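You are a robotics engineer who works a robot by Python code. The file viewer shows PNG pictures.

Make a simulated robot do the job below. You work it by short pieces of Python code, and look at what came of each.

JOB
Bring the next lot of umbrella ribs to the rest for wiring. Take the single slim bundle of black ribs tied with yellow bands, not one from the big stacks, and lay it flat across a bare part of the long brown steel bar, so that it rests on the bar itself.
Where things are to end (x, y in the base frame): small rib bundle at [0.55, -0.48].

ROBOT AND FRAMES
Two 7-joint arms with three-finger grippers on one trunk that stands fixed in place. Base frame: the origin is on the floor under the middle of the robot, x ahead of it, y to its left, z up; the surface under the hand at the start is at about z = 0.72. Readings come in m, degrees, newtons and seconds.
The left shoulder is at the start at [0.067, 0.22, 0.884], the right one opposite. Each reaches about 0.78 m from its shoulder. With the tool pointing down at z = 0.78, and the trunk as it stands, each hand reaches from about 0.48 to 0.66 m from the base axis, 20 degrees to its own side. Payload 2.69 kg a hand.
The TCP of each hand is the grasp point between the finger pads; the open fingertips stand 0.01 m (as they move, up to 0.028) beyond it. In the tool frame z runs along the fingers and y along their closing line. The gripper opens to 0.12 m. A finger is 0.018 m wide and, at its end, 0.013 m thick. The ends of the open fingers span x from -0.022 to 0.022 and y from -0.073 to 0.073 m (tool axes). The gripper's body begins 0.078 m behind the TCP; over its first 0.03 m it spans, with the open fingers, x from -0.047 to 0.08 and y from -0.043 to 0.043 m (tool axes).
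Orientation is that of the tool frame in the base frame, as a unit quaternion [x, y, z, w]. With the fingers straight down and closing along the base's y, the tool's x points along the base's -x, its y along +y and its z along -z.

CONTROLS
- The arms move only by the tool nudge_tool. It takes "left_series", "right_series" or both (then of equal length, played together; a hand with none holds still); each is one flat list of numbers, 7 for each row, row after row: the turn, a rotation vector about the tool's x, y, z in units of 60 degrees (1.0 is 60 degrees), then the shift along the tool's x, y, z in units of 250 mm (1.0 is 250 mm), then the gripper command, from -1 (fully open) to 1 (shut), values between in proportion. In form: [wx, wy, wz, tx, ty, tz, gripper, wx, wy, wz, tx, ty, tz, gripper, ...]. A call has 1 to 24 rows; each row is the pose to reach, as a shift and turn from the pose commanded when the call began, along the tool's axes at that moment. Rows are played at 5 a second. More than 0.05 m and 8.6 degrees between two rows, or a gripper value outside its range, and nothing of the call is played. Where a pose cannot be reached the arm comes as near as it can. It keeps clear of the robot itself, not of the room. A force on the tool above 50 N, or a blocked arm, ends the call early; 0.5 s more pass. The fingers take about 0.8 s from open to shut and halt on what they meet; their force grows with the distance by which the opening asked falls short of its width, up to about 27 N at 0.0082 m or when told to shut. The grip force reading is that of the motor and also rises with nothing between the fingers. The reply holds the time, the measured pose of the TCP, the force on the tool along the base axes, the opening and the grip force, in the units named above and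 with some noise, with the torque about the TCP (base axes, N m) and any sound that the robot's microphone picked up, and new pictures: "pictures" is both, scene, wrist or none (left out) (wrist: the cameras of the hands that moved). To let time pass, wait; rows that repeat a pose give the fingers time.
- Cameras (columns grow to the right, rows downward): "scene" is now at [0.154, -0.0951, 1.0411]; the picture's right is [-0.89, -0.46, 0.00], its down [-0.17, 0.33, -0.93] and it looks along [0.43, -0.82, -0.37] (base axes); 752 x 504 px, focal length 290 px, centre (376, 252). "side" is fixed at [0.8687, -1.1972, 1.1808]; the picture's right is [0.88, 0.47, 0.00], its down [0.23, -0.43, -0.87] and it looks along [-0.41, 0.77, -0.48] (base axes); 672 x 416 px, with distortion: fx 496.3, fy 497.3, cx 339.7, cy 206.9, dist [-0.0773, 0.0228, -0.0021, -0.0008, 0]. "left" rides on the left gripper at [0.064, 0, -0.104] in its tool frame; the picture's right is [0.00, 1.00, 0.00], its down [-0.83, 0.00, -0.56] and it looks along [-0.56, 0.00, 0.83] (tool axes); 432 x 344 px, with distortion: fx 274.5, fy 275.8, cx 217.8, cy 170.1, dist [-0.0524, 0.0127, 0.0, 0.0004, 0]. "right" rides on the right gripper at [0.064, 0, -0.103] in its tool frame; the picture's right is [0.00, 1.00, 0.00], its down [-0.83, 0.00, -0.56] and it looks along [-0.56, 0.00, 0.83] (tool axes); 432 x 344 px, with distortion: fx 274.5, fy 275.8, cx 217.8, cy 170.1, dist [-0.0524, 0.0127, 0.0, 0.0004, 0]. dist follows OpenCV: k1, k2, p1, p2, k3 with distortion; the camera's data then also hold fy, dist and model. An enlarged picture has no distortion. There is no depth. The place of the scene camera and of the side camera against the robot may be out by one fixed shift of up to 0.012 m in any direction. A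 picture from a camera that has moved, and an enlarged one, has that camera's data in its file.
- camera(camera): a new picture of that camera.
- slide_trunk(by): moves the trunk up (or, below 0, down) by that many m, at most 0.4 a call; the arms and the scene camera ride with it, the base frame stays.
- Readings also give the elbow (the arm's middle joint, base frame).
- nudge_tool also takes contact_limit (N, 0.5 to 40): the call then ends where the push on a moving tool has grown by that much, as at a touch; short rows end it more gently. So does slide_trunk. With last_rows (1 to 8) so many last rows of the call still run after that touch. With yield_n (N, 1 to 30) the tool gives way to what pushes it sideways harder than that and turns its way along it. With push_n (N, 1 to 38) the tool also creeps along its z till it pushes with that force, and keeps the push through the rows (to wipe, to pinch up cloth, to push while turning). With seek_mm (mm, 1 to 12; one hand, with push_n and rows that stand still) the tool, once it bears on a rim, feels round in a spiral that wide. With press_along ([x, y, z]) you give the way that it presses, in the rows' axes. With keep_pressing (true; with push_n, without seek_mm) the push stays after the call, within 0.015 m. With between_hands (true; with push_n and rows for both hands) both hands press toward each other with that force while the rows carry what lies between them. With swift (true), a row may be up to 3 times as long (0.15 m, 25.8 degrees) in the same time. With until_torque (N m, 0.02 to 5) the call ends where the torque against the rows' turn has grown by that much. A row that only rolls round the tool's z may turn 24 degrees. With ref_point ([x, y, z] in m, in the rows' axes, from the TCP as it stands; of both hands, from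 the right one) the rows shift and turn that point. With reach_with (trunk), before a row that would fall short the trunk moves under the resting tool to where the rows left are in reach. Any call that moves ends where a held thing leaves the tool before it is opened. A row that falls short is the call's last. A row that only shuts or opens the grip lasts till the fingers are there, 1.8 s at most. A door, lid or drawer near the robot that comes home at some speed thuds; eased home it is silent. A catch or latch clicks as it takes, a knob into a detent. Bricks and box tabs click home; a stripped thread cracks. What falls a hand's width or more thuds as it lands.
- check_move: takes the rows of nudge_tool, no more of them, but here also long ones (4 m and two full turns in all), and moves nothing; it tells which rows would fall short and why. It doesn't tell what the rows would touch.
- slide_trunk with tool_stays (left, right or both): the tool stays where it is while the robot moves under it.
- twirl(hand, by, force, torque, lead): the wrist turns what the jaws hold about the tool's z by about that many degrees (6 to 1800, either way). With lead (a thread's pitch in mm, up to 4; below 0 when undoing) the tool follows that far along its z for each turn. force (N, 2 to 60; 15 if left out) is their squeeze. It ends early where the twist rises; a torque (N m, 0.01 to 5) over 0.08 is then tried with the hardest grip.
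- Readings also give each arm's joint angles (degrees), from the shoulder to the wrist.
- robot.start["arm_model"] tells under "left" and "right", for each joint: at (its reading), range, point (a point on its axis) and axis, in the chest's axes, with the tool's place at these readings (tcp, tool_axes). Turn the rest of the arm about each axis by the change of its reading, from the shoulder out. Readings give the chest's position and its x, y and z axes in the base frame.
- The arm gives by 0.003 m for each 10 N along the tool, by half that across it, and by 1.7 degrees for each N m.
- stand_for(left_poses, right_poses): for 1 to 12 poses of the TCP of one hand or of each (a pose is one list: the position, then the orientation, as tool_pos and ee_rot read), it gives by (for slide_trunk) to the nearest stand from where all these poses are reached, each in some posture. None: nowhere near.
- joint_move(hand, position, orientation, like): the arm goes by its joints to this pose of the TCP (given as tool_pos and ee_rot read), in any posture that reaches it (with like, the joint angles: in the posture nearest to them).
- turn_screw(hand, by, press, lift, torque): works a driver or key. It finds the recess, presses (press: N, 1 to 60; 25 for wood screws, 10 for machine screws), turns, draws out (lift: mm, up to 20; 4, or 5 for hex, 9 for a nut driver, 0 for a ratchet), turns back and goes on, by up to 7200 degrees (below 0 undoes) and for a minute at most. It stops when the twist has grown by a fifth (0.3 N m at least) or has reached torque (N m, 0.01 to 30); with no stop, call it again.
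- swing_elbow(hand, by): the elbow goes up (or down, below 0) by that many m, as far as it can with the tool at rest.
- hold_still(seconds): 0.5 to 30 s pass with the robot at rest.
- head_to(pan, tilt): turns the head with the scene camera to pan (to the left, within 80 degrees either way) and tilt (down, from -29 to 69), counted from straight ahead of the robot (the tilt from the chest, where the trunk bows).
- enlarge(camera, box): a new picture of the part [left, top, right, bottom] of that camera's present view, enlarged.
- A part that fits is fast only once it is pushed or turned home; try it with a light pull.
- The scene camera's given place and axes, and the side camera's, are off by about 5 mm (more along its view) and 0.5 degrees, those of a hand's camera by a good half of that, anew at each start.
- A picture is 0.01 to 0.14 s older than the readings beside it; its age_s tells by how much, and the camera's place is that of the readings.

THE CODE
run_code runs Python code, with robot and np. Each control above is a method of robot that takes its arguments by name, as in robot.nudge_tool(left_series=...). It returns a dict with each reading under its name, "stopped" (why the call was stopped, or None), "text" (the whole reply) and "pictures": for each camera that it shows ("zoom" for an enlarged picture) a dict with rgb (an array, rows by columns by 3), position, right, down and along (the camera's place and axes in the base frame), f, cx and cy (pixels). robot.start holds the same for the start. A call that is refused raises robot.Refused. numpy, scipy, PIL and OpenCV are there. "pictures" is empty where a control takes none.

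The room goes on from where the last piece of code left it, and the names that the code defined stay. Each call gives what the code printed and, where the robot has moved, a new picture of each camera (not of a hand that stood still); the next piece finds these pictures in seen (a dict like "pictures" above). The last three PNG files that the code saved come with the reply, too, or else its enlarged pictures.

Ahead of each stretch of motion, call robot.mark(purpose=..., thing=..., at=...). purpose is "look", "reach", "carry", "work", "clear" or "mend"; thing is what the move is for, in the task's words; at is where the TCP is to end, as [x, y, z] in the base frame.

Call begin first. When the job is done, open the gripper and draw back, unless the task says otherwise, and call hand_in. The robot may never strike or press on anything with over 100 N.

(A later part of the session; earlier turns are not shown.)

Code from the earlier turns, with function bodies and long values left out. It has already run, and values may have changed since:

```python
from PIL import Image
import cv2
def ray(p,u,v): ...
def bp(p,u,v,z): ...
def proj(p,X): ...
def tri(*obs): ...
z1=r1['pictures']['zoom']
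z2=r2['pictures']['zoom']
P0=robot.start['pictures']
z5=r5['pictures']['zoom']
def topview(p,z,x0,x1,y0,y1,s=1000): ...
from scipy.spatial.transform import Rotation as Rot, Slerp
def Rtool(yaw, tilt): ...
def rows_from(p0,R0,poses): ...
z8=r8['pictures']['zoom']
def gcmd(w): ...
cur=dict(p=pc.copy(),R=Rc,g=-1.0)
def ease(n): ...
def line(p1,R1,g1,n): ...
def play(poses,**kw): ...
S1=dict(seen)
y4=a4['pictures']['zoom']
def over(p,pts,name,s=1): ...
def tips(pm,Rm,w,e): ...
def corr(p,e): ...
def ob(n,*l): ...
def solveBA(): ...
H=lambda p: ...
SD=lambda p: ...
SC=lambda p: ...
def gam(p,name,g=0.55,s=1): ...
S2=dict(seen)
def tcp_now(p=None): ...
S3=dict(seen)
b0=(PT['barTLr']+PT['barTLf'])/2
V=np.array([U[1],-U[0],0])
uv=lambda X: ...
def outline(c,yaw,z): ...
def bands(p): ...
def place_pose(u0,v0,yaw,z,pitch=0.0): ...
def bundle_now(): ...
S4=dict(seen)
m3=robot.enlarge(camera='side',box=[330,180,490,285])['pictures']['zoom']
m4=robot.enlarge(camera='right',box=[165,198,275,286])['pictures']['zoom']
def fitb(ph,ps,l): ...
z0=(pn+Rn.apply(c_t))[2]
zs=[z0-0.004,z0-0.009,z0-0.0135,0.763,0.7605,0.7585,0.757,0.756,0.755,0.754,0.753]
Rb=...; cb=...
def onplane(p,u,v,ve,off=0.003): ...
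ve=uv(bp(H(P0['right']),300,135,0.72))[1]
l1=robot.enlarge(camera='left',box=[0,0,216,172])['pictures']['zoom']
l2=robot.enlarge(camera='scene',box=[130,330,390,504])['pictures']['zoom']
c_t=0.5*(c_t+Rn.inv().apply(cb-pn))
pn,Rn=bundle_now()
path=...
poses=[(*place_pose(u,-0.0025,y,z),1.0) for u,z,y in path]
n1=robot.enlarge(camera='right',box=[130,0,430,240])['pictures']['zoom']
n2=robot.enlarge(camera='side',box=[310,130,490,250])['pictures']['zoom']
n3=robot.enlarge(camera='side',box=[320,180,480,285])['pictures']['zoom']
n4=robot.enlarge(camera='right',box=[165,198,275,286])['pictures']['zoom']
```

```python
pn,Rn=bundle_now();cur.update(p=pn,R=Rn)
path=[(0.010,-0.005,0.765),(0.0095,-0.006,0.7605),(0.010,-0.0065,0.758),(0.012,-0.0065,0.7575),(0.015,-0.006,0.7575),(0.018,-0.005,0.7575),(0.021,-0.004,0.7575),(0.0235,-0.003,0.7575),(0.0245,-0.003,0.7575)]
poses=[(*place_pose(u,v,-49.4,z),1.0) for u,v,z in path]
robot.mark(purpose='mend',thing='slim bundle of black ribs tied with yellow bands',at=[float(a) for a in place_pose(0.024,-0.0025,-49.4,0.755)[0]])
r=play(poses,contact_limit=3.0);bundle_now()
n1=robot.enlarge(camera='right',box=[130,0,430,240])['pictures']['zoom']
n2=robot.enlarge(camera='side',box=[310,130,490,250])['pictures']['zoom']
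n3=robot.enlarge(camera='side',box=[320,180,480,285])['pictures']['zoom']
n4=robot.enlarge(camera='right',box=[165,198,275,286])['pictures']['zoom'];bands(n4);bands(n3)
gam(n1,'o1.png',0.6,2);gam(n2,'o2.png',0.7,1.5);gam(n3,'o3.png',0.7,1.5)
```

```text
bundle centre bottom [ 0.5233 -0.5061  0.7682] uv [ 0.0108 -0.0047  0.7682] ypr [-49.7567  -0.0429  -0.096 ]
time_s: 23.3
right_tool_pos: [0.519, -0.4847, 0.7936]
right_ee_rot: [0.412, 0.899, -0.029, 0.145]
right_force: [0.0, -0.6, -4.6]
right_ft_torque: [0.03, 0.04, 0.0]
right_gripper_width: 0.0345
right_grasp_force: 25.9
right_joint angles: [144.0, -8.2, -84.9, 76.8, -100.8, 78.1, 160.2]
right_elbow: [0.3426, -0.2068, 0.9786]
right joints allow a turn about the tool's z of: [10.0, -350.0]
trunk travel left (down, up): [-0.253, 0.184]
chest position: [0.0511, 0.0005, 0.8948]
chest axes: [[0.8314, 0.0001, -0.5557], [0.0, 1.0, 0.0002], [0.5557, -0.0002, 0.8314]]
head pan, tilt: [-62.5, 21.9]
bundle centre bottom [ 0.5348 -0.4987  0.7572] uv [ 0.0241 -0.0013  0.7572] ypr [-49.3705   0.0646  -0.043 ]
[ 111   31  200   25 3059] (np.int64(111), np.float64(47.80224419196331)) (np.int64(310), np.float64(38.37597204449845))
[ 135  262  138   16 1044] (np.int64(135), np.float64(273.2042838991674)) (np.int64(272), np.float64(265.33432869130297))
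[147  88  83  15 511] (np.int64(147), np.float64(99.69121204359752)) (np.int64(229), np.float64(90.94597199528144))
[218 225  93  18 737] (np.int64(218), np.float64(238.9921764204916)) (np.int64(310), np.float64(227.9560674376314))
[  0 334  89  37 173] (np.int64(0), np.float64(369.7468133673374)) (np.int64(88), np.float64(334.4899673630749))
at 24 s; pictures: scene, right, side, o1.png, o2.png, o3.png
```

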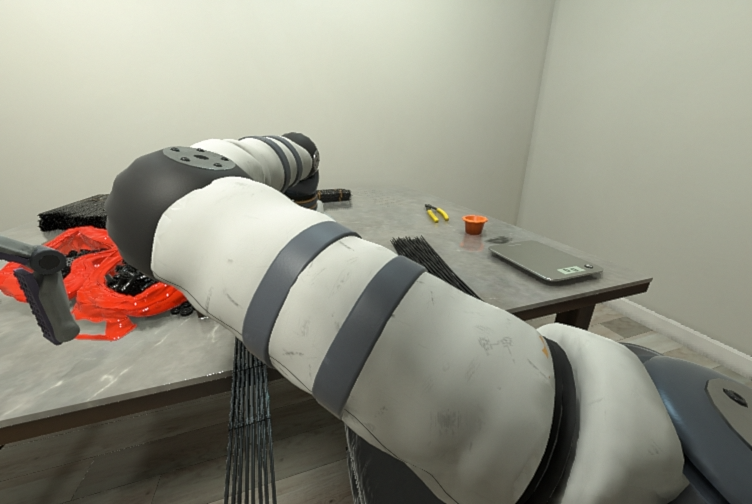

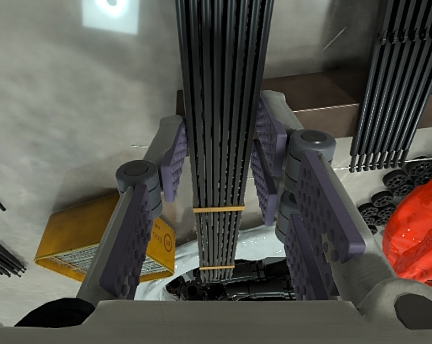

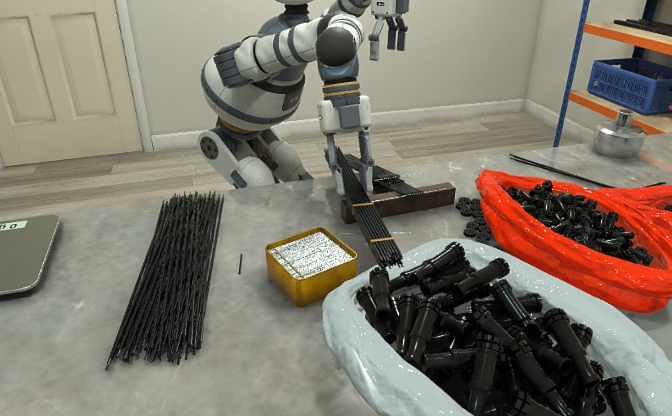

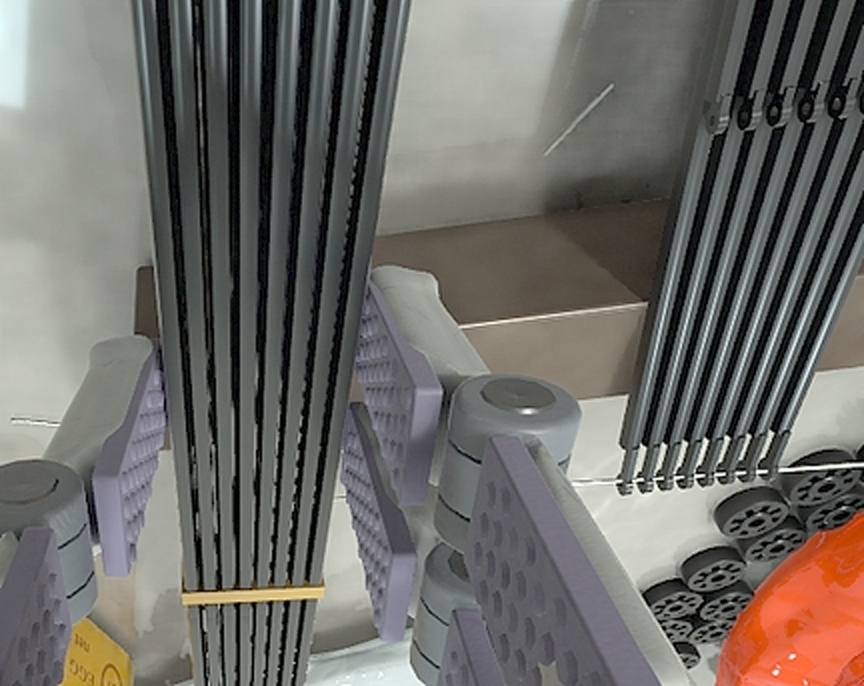

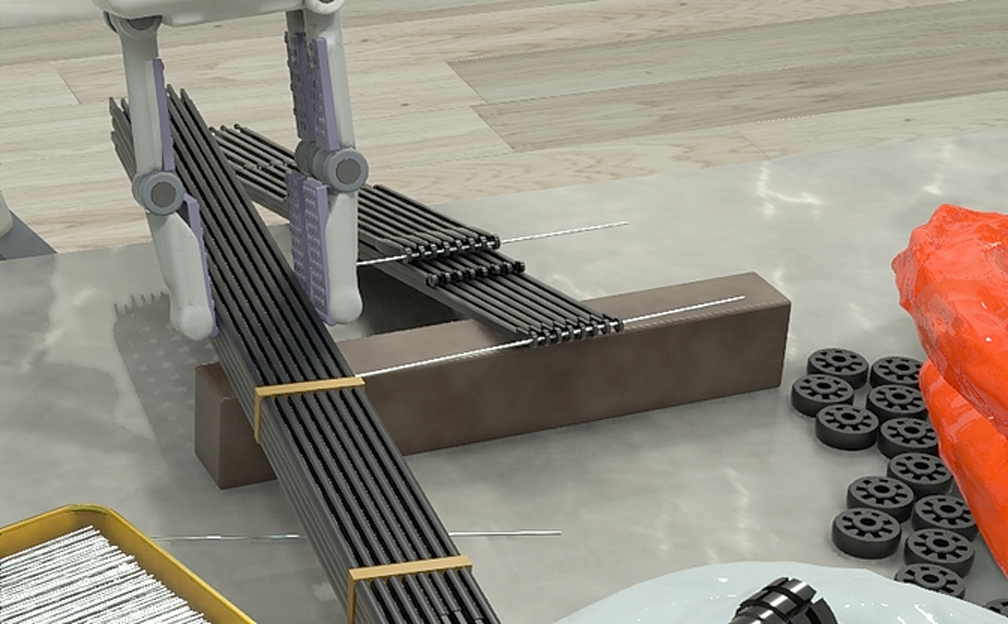

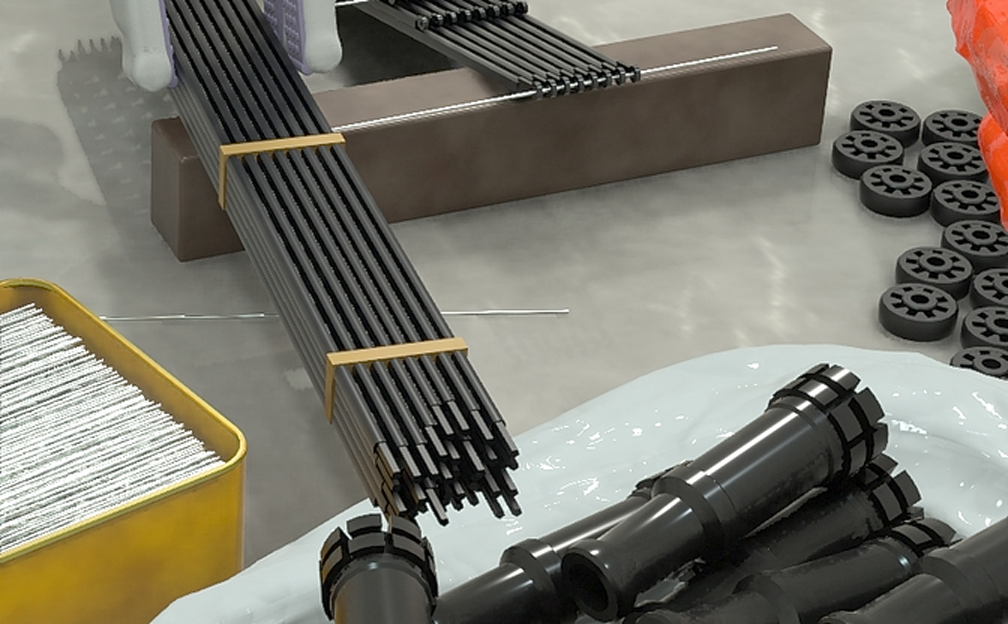

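```python
cb,Rb=fitb(n4,n3,[((112,47.8),(147.3,99.7)),((310.7,38.4),(229.3,91.0)),((135.7,273.2),(218,239)),((272.5,265.3),(310.3,228))])
poses=[(*place_pose(u,-0.0035,-49.4,z,pitch=-0.05),1.0) for u,z in [(0.0235,0.7563),(0.023,0.7552),(0.023,0.7544),(0.023,0.7537),(0.023,0.7531)]]
robot.mark(purpose='carry',thing='slim bundle of black ribs tied with yellow bands',at=[float(a) for a in poses[-2][0]])
r=play(poses);bundle_now()
h=robot.hold_still(seconds=0.5);print(h['right_mean force'],h['right_ft_torque']);bundle_now()
n2=robot.enlarge(camera='side',box=[325,170,437,239])['pictures']['zoom']
n3=robot.enlarge(camera='side',box=[320,180,480,285])['pictures']['zoom']
n4=robot.enlarge(camera='right',box=[165,198,275,286])['pictures']['zoom'];bands(n4);bands(n3)
n1=robot.enlarge(camera='right',box=[200,120,300,200])['pictures']['zoom']
gam(n1,'o1.png',0.6,2);gam(n2,'o2.png',0.7,1.5);gam(n3,'o3.png',0.7,1.5)
```

```text
L 0.10963975776773596 ypr [-49.3885   0.0411  -0.0077] centre bottom [ 0.5346 -0.499   0.757 ] [ 0.0237 -0.0012  0.757 ]
time_s: 24.9
right_tool_pos: [0.5188, -0.4866, 0.7918]
right_ee_rot: [0.412, 0.899, -0.031, 0.146]
right_force: [0.4, 0.5, -1.2]
right_ft_torque: [0.02, 0.06, -0.01]
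right_gripper_width: 0.0345
right_grasp_force: 25.6
right_joint angles: [143.8, -8.1, -84.8, 77.0, -100.6, 77.8, 160.0]
right_elbow: [0.3411, -0.2066, 0.9783]
right joints allow a turn about the tool's z of: [10.0, -350.0]
trunk travel left (down, up): [-0.253, 0.184]
chest position: [0.0509, 0.0007, 0.8949]
chest axes: [[0.8315, 0.0, -0.5555], [0.0, 1.0, 0.0001], [0.5555, 0.0, 0.8315]]
head pan, tilt: [-62.5, 21.9]
bundle centre bottom [ 0.5323 -0.4993  0.7543] uv [ 0.0219 -0.0027  0.7543] ypr [-49.2429   0.1339  -0.0932]
[0.46, -0.21, -0.92] [0.03, 0.05, -0.05]
bundle centre bottom [ 0.5323 -0.4994  0.7543] uv [ 0.0219 -0.0027  0.7543] ypr [-49.2433   0.1242  -0.0927]
[ 111   31  200   25 3076] (np.int64(111), np.float64(47.76293041181074)) (np.int64(310), np.float64(38.39312391825145))
[ 135  262  138   16 1048] (np.int64(135), np.float64(273.18243469370094)) (np.int64(272), np.float64(265.2902895891863))
[145  93  83  15 508] (np.int64(145), np.float64(104.32195126455065)) (np.int64(227), np.float64(95.46702254167865))
[216 230  93  18 729] (np.int64(216), np.float64(243.72185757928355)) (np.int64(308), np.float64(232.70726502492448))
[  0 334  89  37 161] (np.int64(0), np.float64(369.7855601891244)) (np.int64(88), np.float64(334.406468243775))
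at 26 s; pictures: scene, side, o1.png, o2.png, o3.png
```

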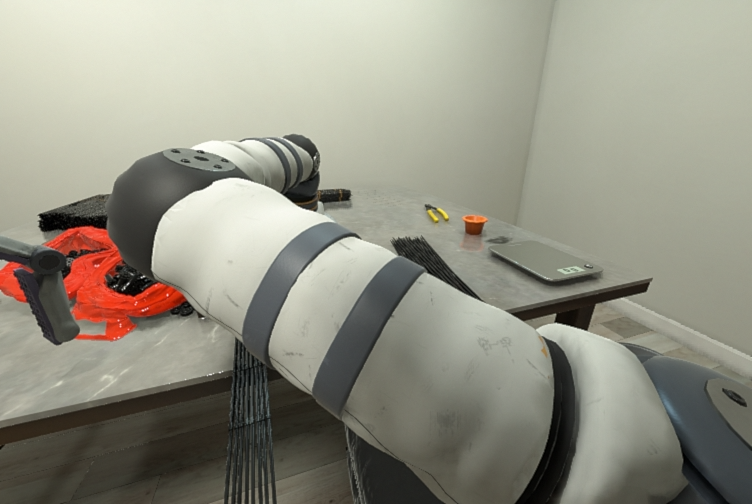

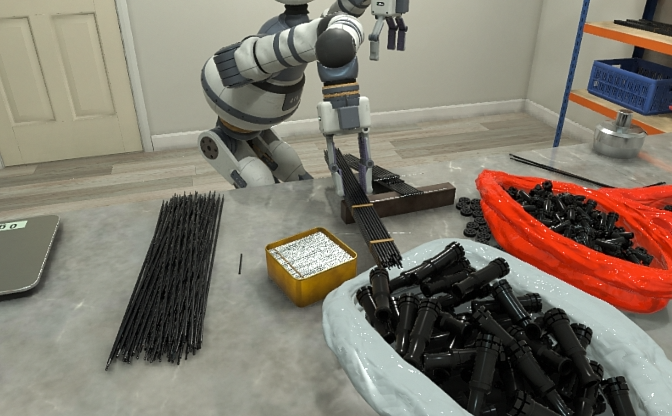

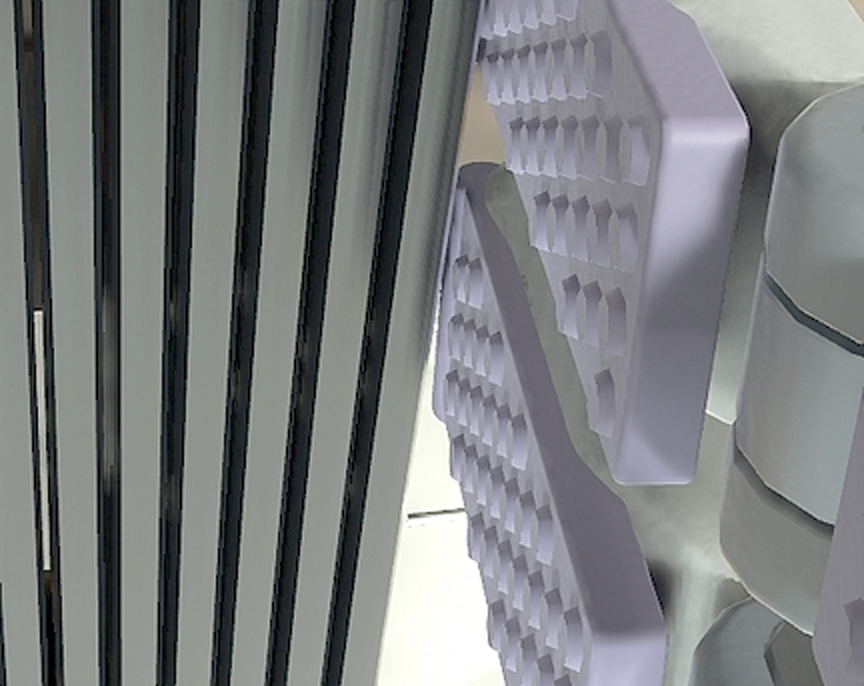

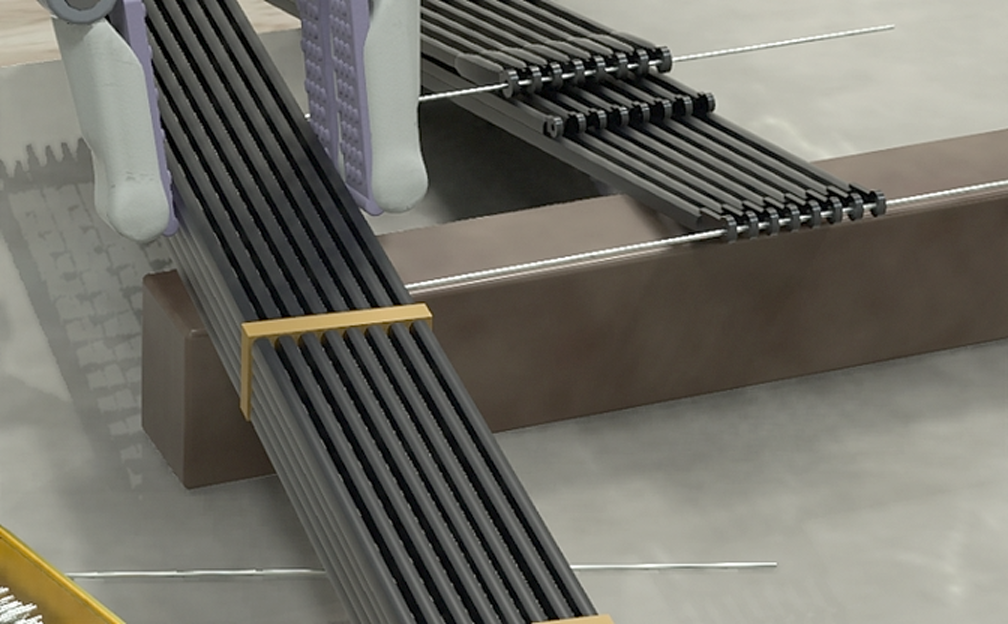

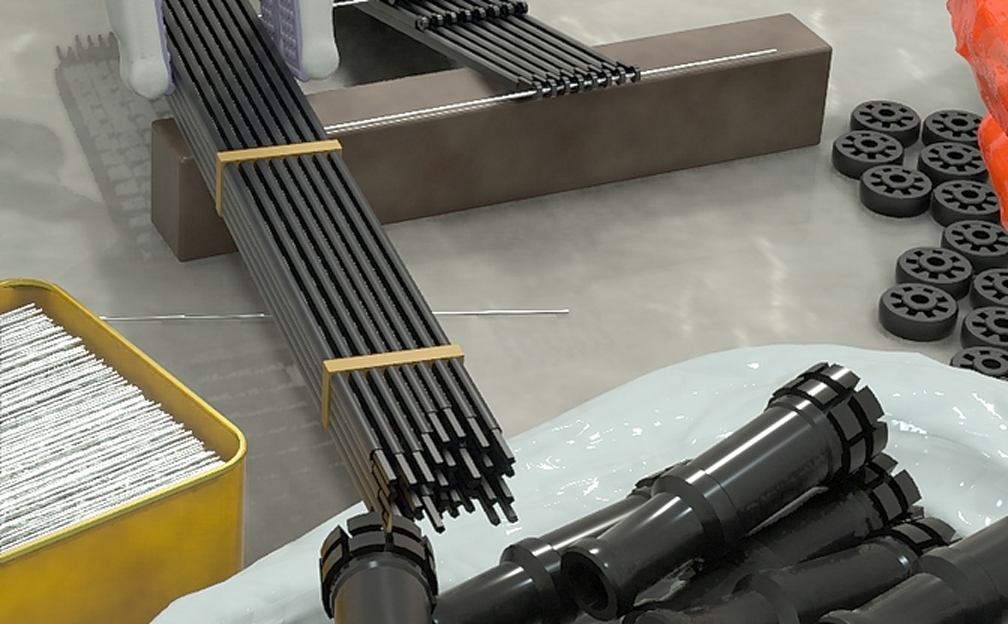

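```python
OUT=cur['p']+np.array([0,0,0.115])-0.05*V
robot.mark(purpose='clear',thing='slim bundle of black ribs tied with yellow bands',at=[float(a) for a in OUT])
p0=cur['p'].copy();R0=cur['R']
r=play([(p0,R0,gcmd(0.032)),(p0,R0,gcmd(0.042)),(p0,R0,gcmd(0.058))])
n3=robot.enlarge(camera='side',box=[320,180,480,285])['pictures']['zoom']
n4=robot.enlarge(camera='right',box=[165,198,275,286])['pictures']['zoom'];bands(n4);bands(n3)
n1=robot.enlarge(camera='right',box=[200,120,300,200])['pictures']['zoom']
gam(n1,'o1.png',1.0,2);gam(n3,'o3.png',0.7,1.5)
```

```text
time_s: 27.7
right_tool_pos: [0.5183, -0.4855, 0.7914]
right_ee_rot: [0.412, 0.898, -0.027, 0.149]
right_force: [0.0, -0.5, 0.6]
right_mean force: [-0.03, 0.02, -0.11]
right_ft_torque: [0.03, -0.05, 0.0]
right_gripper_width: 0.0572
right_grasp_force: 0.1
right_joint angles: [143.9, -8.1, -84.6, 77.4, -100.2, 77.6, 159.6]
right_elbow: [0.3411, -0.2066, 0.9783]
right joints allow a turn about the tool's z of: [10.0, -350.0]
trunk travel left (down, up): [-0.253, 0.184]
chest position: [0.0509, 0.0007, 0.8949]
chest axes: [[0.8315, 0.0, -0.5555], [0.0, 1.0, 0.0], [0.5555, 0.0, 0.8315]]
head pan, tilt: [-62.5, 21.9]
[ 111   34  200   26 3044] (np.int64(111), np.float64(51.3972560092774)) (np.int64(310), np.float64(40.64629568748211))
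[ 135  262  137   17 1038] (np.int64(135), np.float64(274.17984638902766)) (np.int64(271), np.float64(265.27248879320746))
[145  94  83  14 510] (np.int64(145), np.float64(104.69627251975798)) (np.int64(227), np.float64(95.9554053617287))
[216 231  93  18 730] (np.int64(216), np.float64(244.86075041769345)) (np.int64(308), np.float64(233.68769769331365))
at 28 s; pictures: scene, right, side, o1.png, o3.png
```

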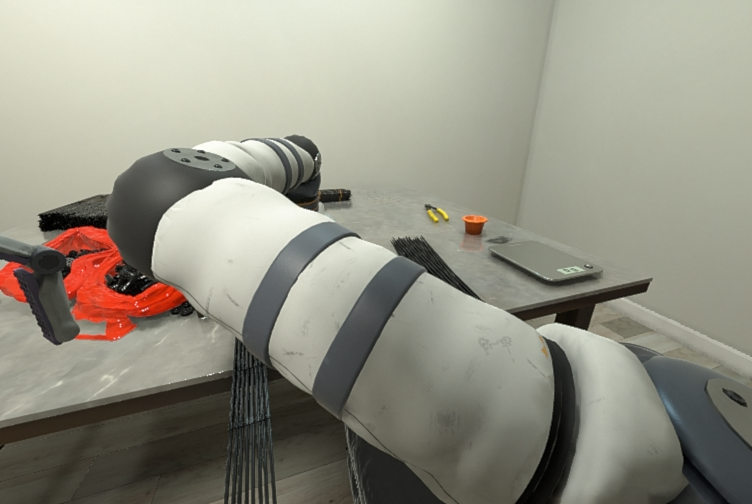

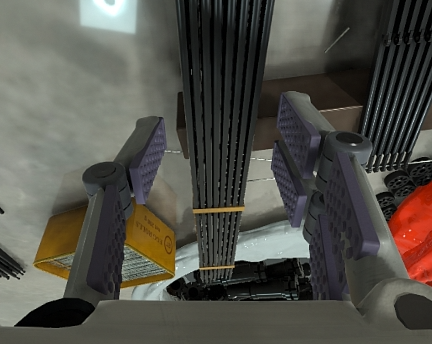

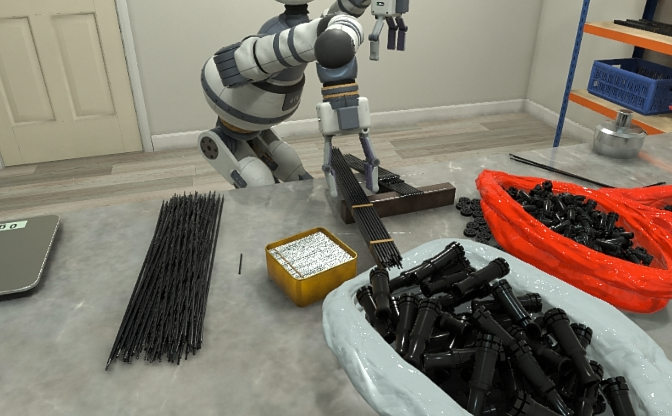

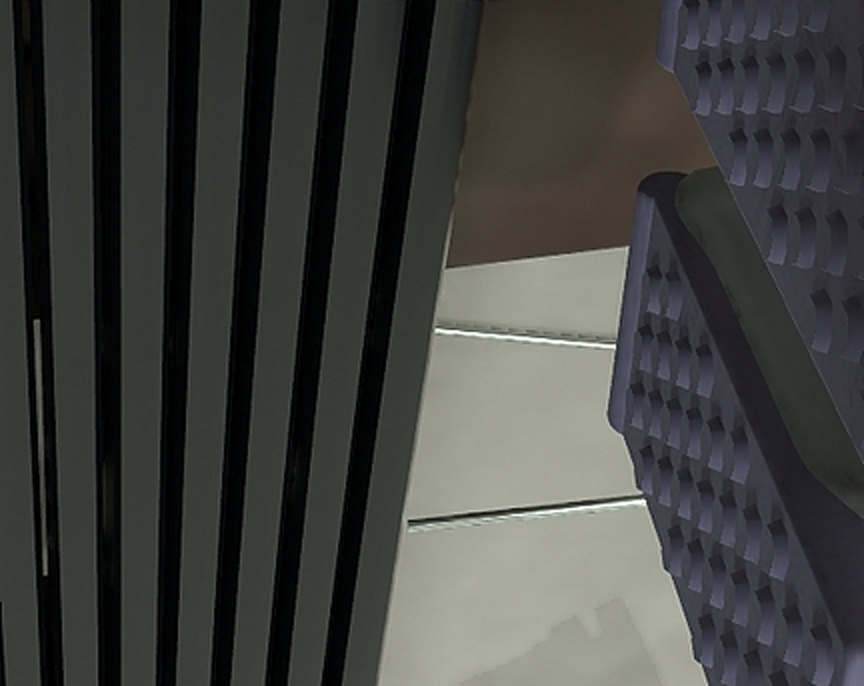

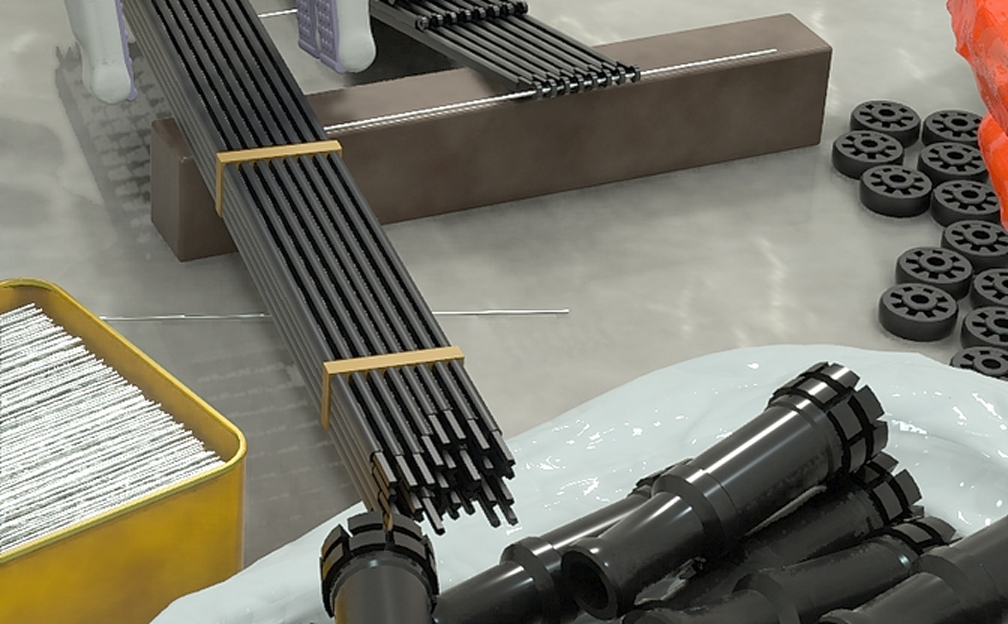

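```python
poses=[(p0+np.array([0,0,0.115*s])-0.05*s*s*V,R0,gcmd(0.058+0.062*np.clip((s-0.3)/0.55,0,1))) for s in ease(8)]
r=play(poses)
n3=robot.enlarge(camera='side',box=[320,180,480,285])['pictures']['zoom'];bands(n3)
f1=robot.enlarge(camera='side',box=[280,125,520,290])['pictures']['zoom']
f2=robot.enlarge(camera='right',box=[130,60,350,240])['pictures']['zoom']
now=robot.camera(camera='side')['pictures']['side']
df=np.abs(cv2.GaussianBlur(now['rgb'],(3,3),0).astype(int)-cv2.GaussianBlur(P0['side']['rgb'],(3,3),0).astype(int)).max(2)
gam(f1,'o1.png',0.8,1.5);gam(f2,'o2.png',0.8,2);Image.fromarray(np.clip(df*3,0,255).astype(np.uint8)).save('o3.png')
```

```text
time_s: 29.8
right_tool_pos: [0.4812, -0.4518, 0.9048]
right_ee_rot: [0.412, 0.899, -0.028, 0.146]
right_force: [0.1, -0.2, 1.0]
right_ft_torque: [0.0, 0.05, -0.02]
right_gripper_width: 0.1201
right_grasp_force: 0.1
right_joint angles: [152.8, -12.9, -95.6, 78.4, -106.4, 92.3, 160.1]
right_elbow: [0.3203, -0.1833, 1.0245]
right joints allow a turn about the tool's z of: [10.0, -340.0]
trunk travel left (down, up): [-0.253, 0.184]
chest position: [0.0509, 0.0007, 0.8947]
chest axes: [[0.8314, 0.0, -0.5556], [0.0, 1.0, 0.0], [0.5556, 0.0, 0.8314]]
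head pan, tilt: [-62.5, 21.9]
[145  94  83  14 502] (np.int64(145), np.float64(104.7083664684407)) (np.int64(227), np.float64(95.93288564262122))
[216 230  93  19 730] (np.int64(216), np.float64(244.88240329499934)) (np.int64(308), np.float64(233.6669605755976))
[  0 334  89  37 165] (np.int64(0), np.float64(369.7179166080002)) (np.int64(88), np.float64(334.4333706038092))
at 30 s; pictures: scene, right, side, o1.png, o2.png, o3.png
```

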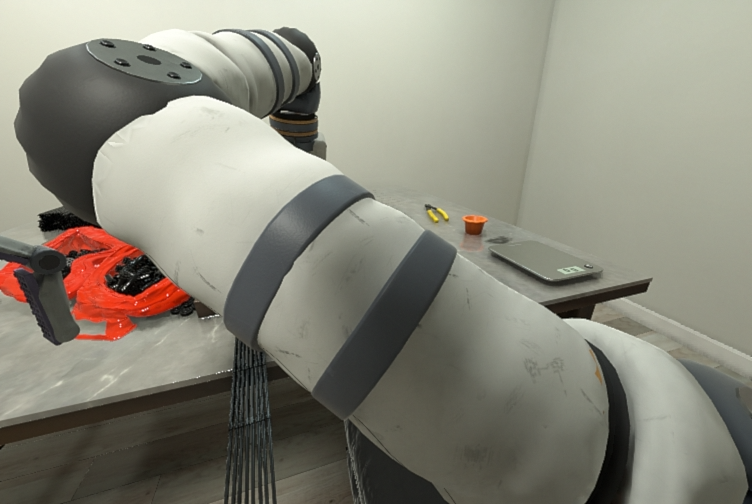

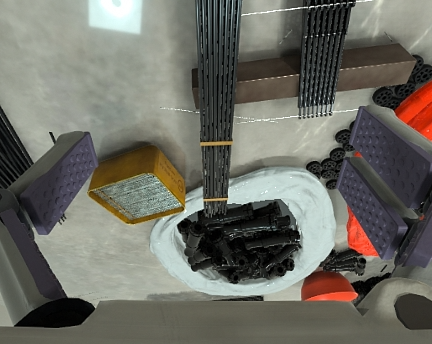

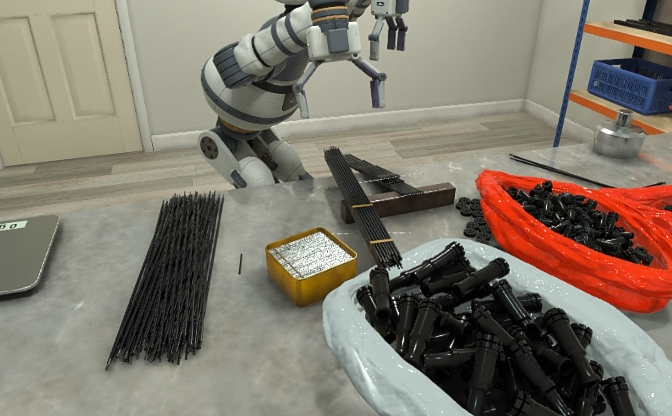

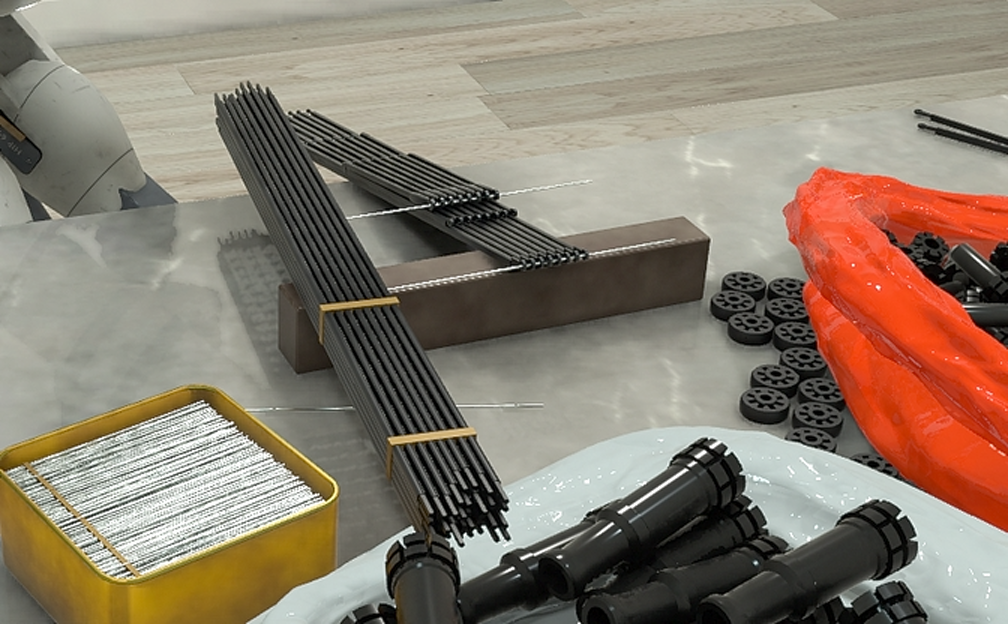

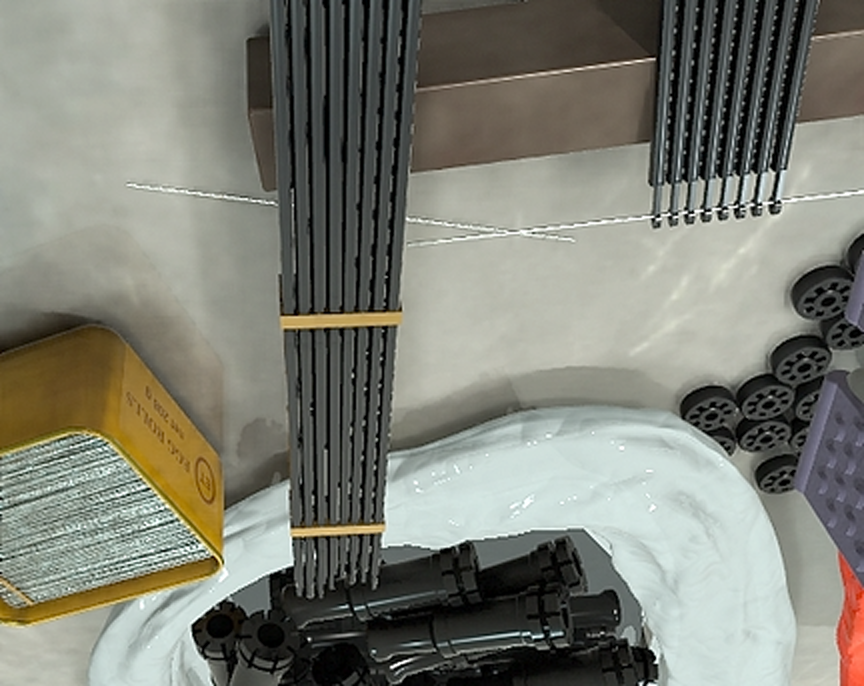

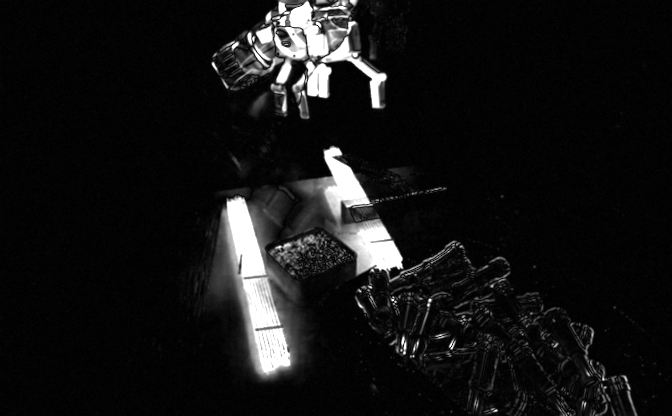

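```python
f3=robot.enlarge(camera='right',box=[165,130,275,218])['pictures']['zoom']
def bl(p):
    im=p['rgb'].astype(int); m=((im[...,0]>110)&(im[...,0]-im[...,2]>45)&(im[...,2]>35)&(im[...,0]>im[...,1]+15)).astype(np.uint8)
    n,l,st,ce=cv2.connectedComponentsWithStats(m);o=[]
    for i in range(1,n):
        if st[i,4]>250 and st[i,2]>4*st[i,3] and st[i,0]>90:
            ys,xs=np.nonzero(l==i); f=np.polyfit(xs,ys,1); o+=[(xs.min()+.5,np.polyval(f,xs.min())),(xs.max()+.3,np.polyval(f,xs.max()))]
    return o
cb,Rb=fitb(f3,n3,list(zip(bl(f3),bl(n3))));print('off target',np.linalg.norm(cb[:2]-[0.55,-0.48]))
def shift(a,b_,box):
    x0,y0,x1,y1=box;A_=cv2.cvtColor(a,cv2.COLOR_RGB2GRAY)[y0:y1,x0:x1].astype(np.float32);B_=cv2.cvtColor(b_,cv2.COLOR_RGB2GRAY)[y0:y1,x0:x1].astype(np.float32)
    return cv2.findTransformECC(A_,B_,np.eye(2,3,dtype=np.float32),cv2.MOTION_TRANSLATION)[1][:,2]
for nm,S in [('pre',S1['side']),('down',S2['side']),('grip',S3['side']),('hover',S4['side']),('end',now)]:
    print(nm,'tin',shift(P0['side']['rgb'],S['rgb'],(290,225,358,310)),'heap',shift(P0['side']['rgb'],S['rgb'],(410,275,560,380)),'bar',shift(P0['side']['rgb'],S['rgb'],(430,192,460,212)))
```

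```text
L 0.10963410782127246 ypr [-49.2324   0.2153  -0.149 ] centre bottom [ 0.5329 -0.4991  0.7542] [ 0.0225 -0.0024  0.7542]
off target 0.025628527186831968
pre tin [0.0067 0.0065] heap [0.0005 0.005 ] bar [ 0.0049 -0.0062]
down tin [0.008  0.0096] heap [0.0023 0.0073] bar [-0.0033  0.0181]
grip tin [ 0.075  -0.0048] heap [-0.0284 -0.0052] bar [ 0.0168 -0.0054]
hover tin [0.0161 0.1238] heap [-0.0032 -0.0103] bar [-0.0044  0.0118]
end tin [0.0263 0.1262] heap [-0.6176 -0.5723] bar [-0.0046  0.0029]
at 30 s; pictures: 141_zoom.png
```

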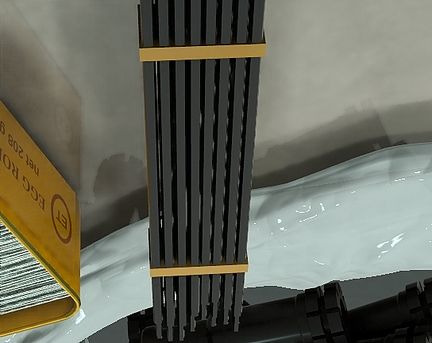

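Request:
hand_in()

```text
Handed in.
```

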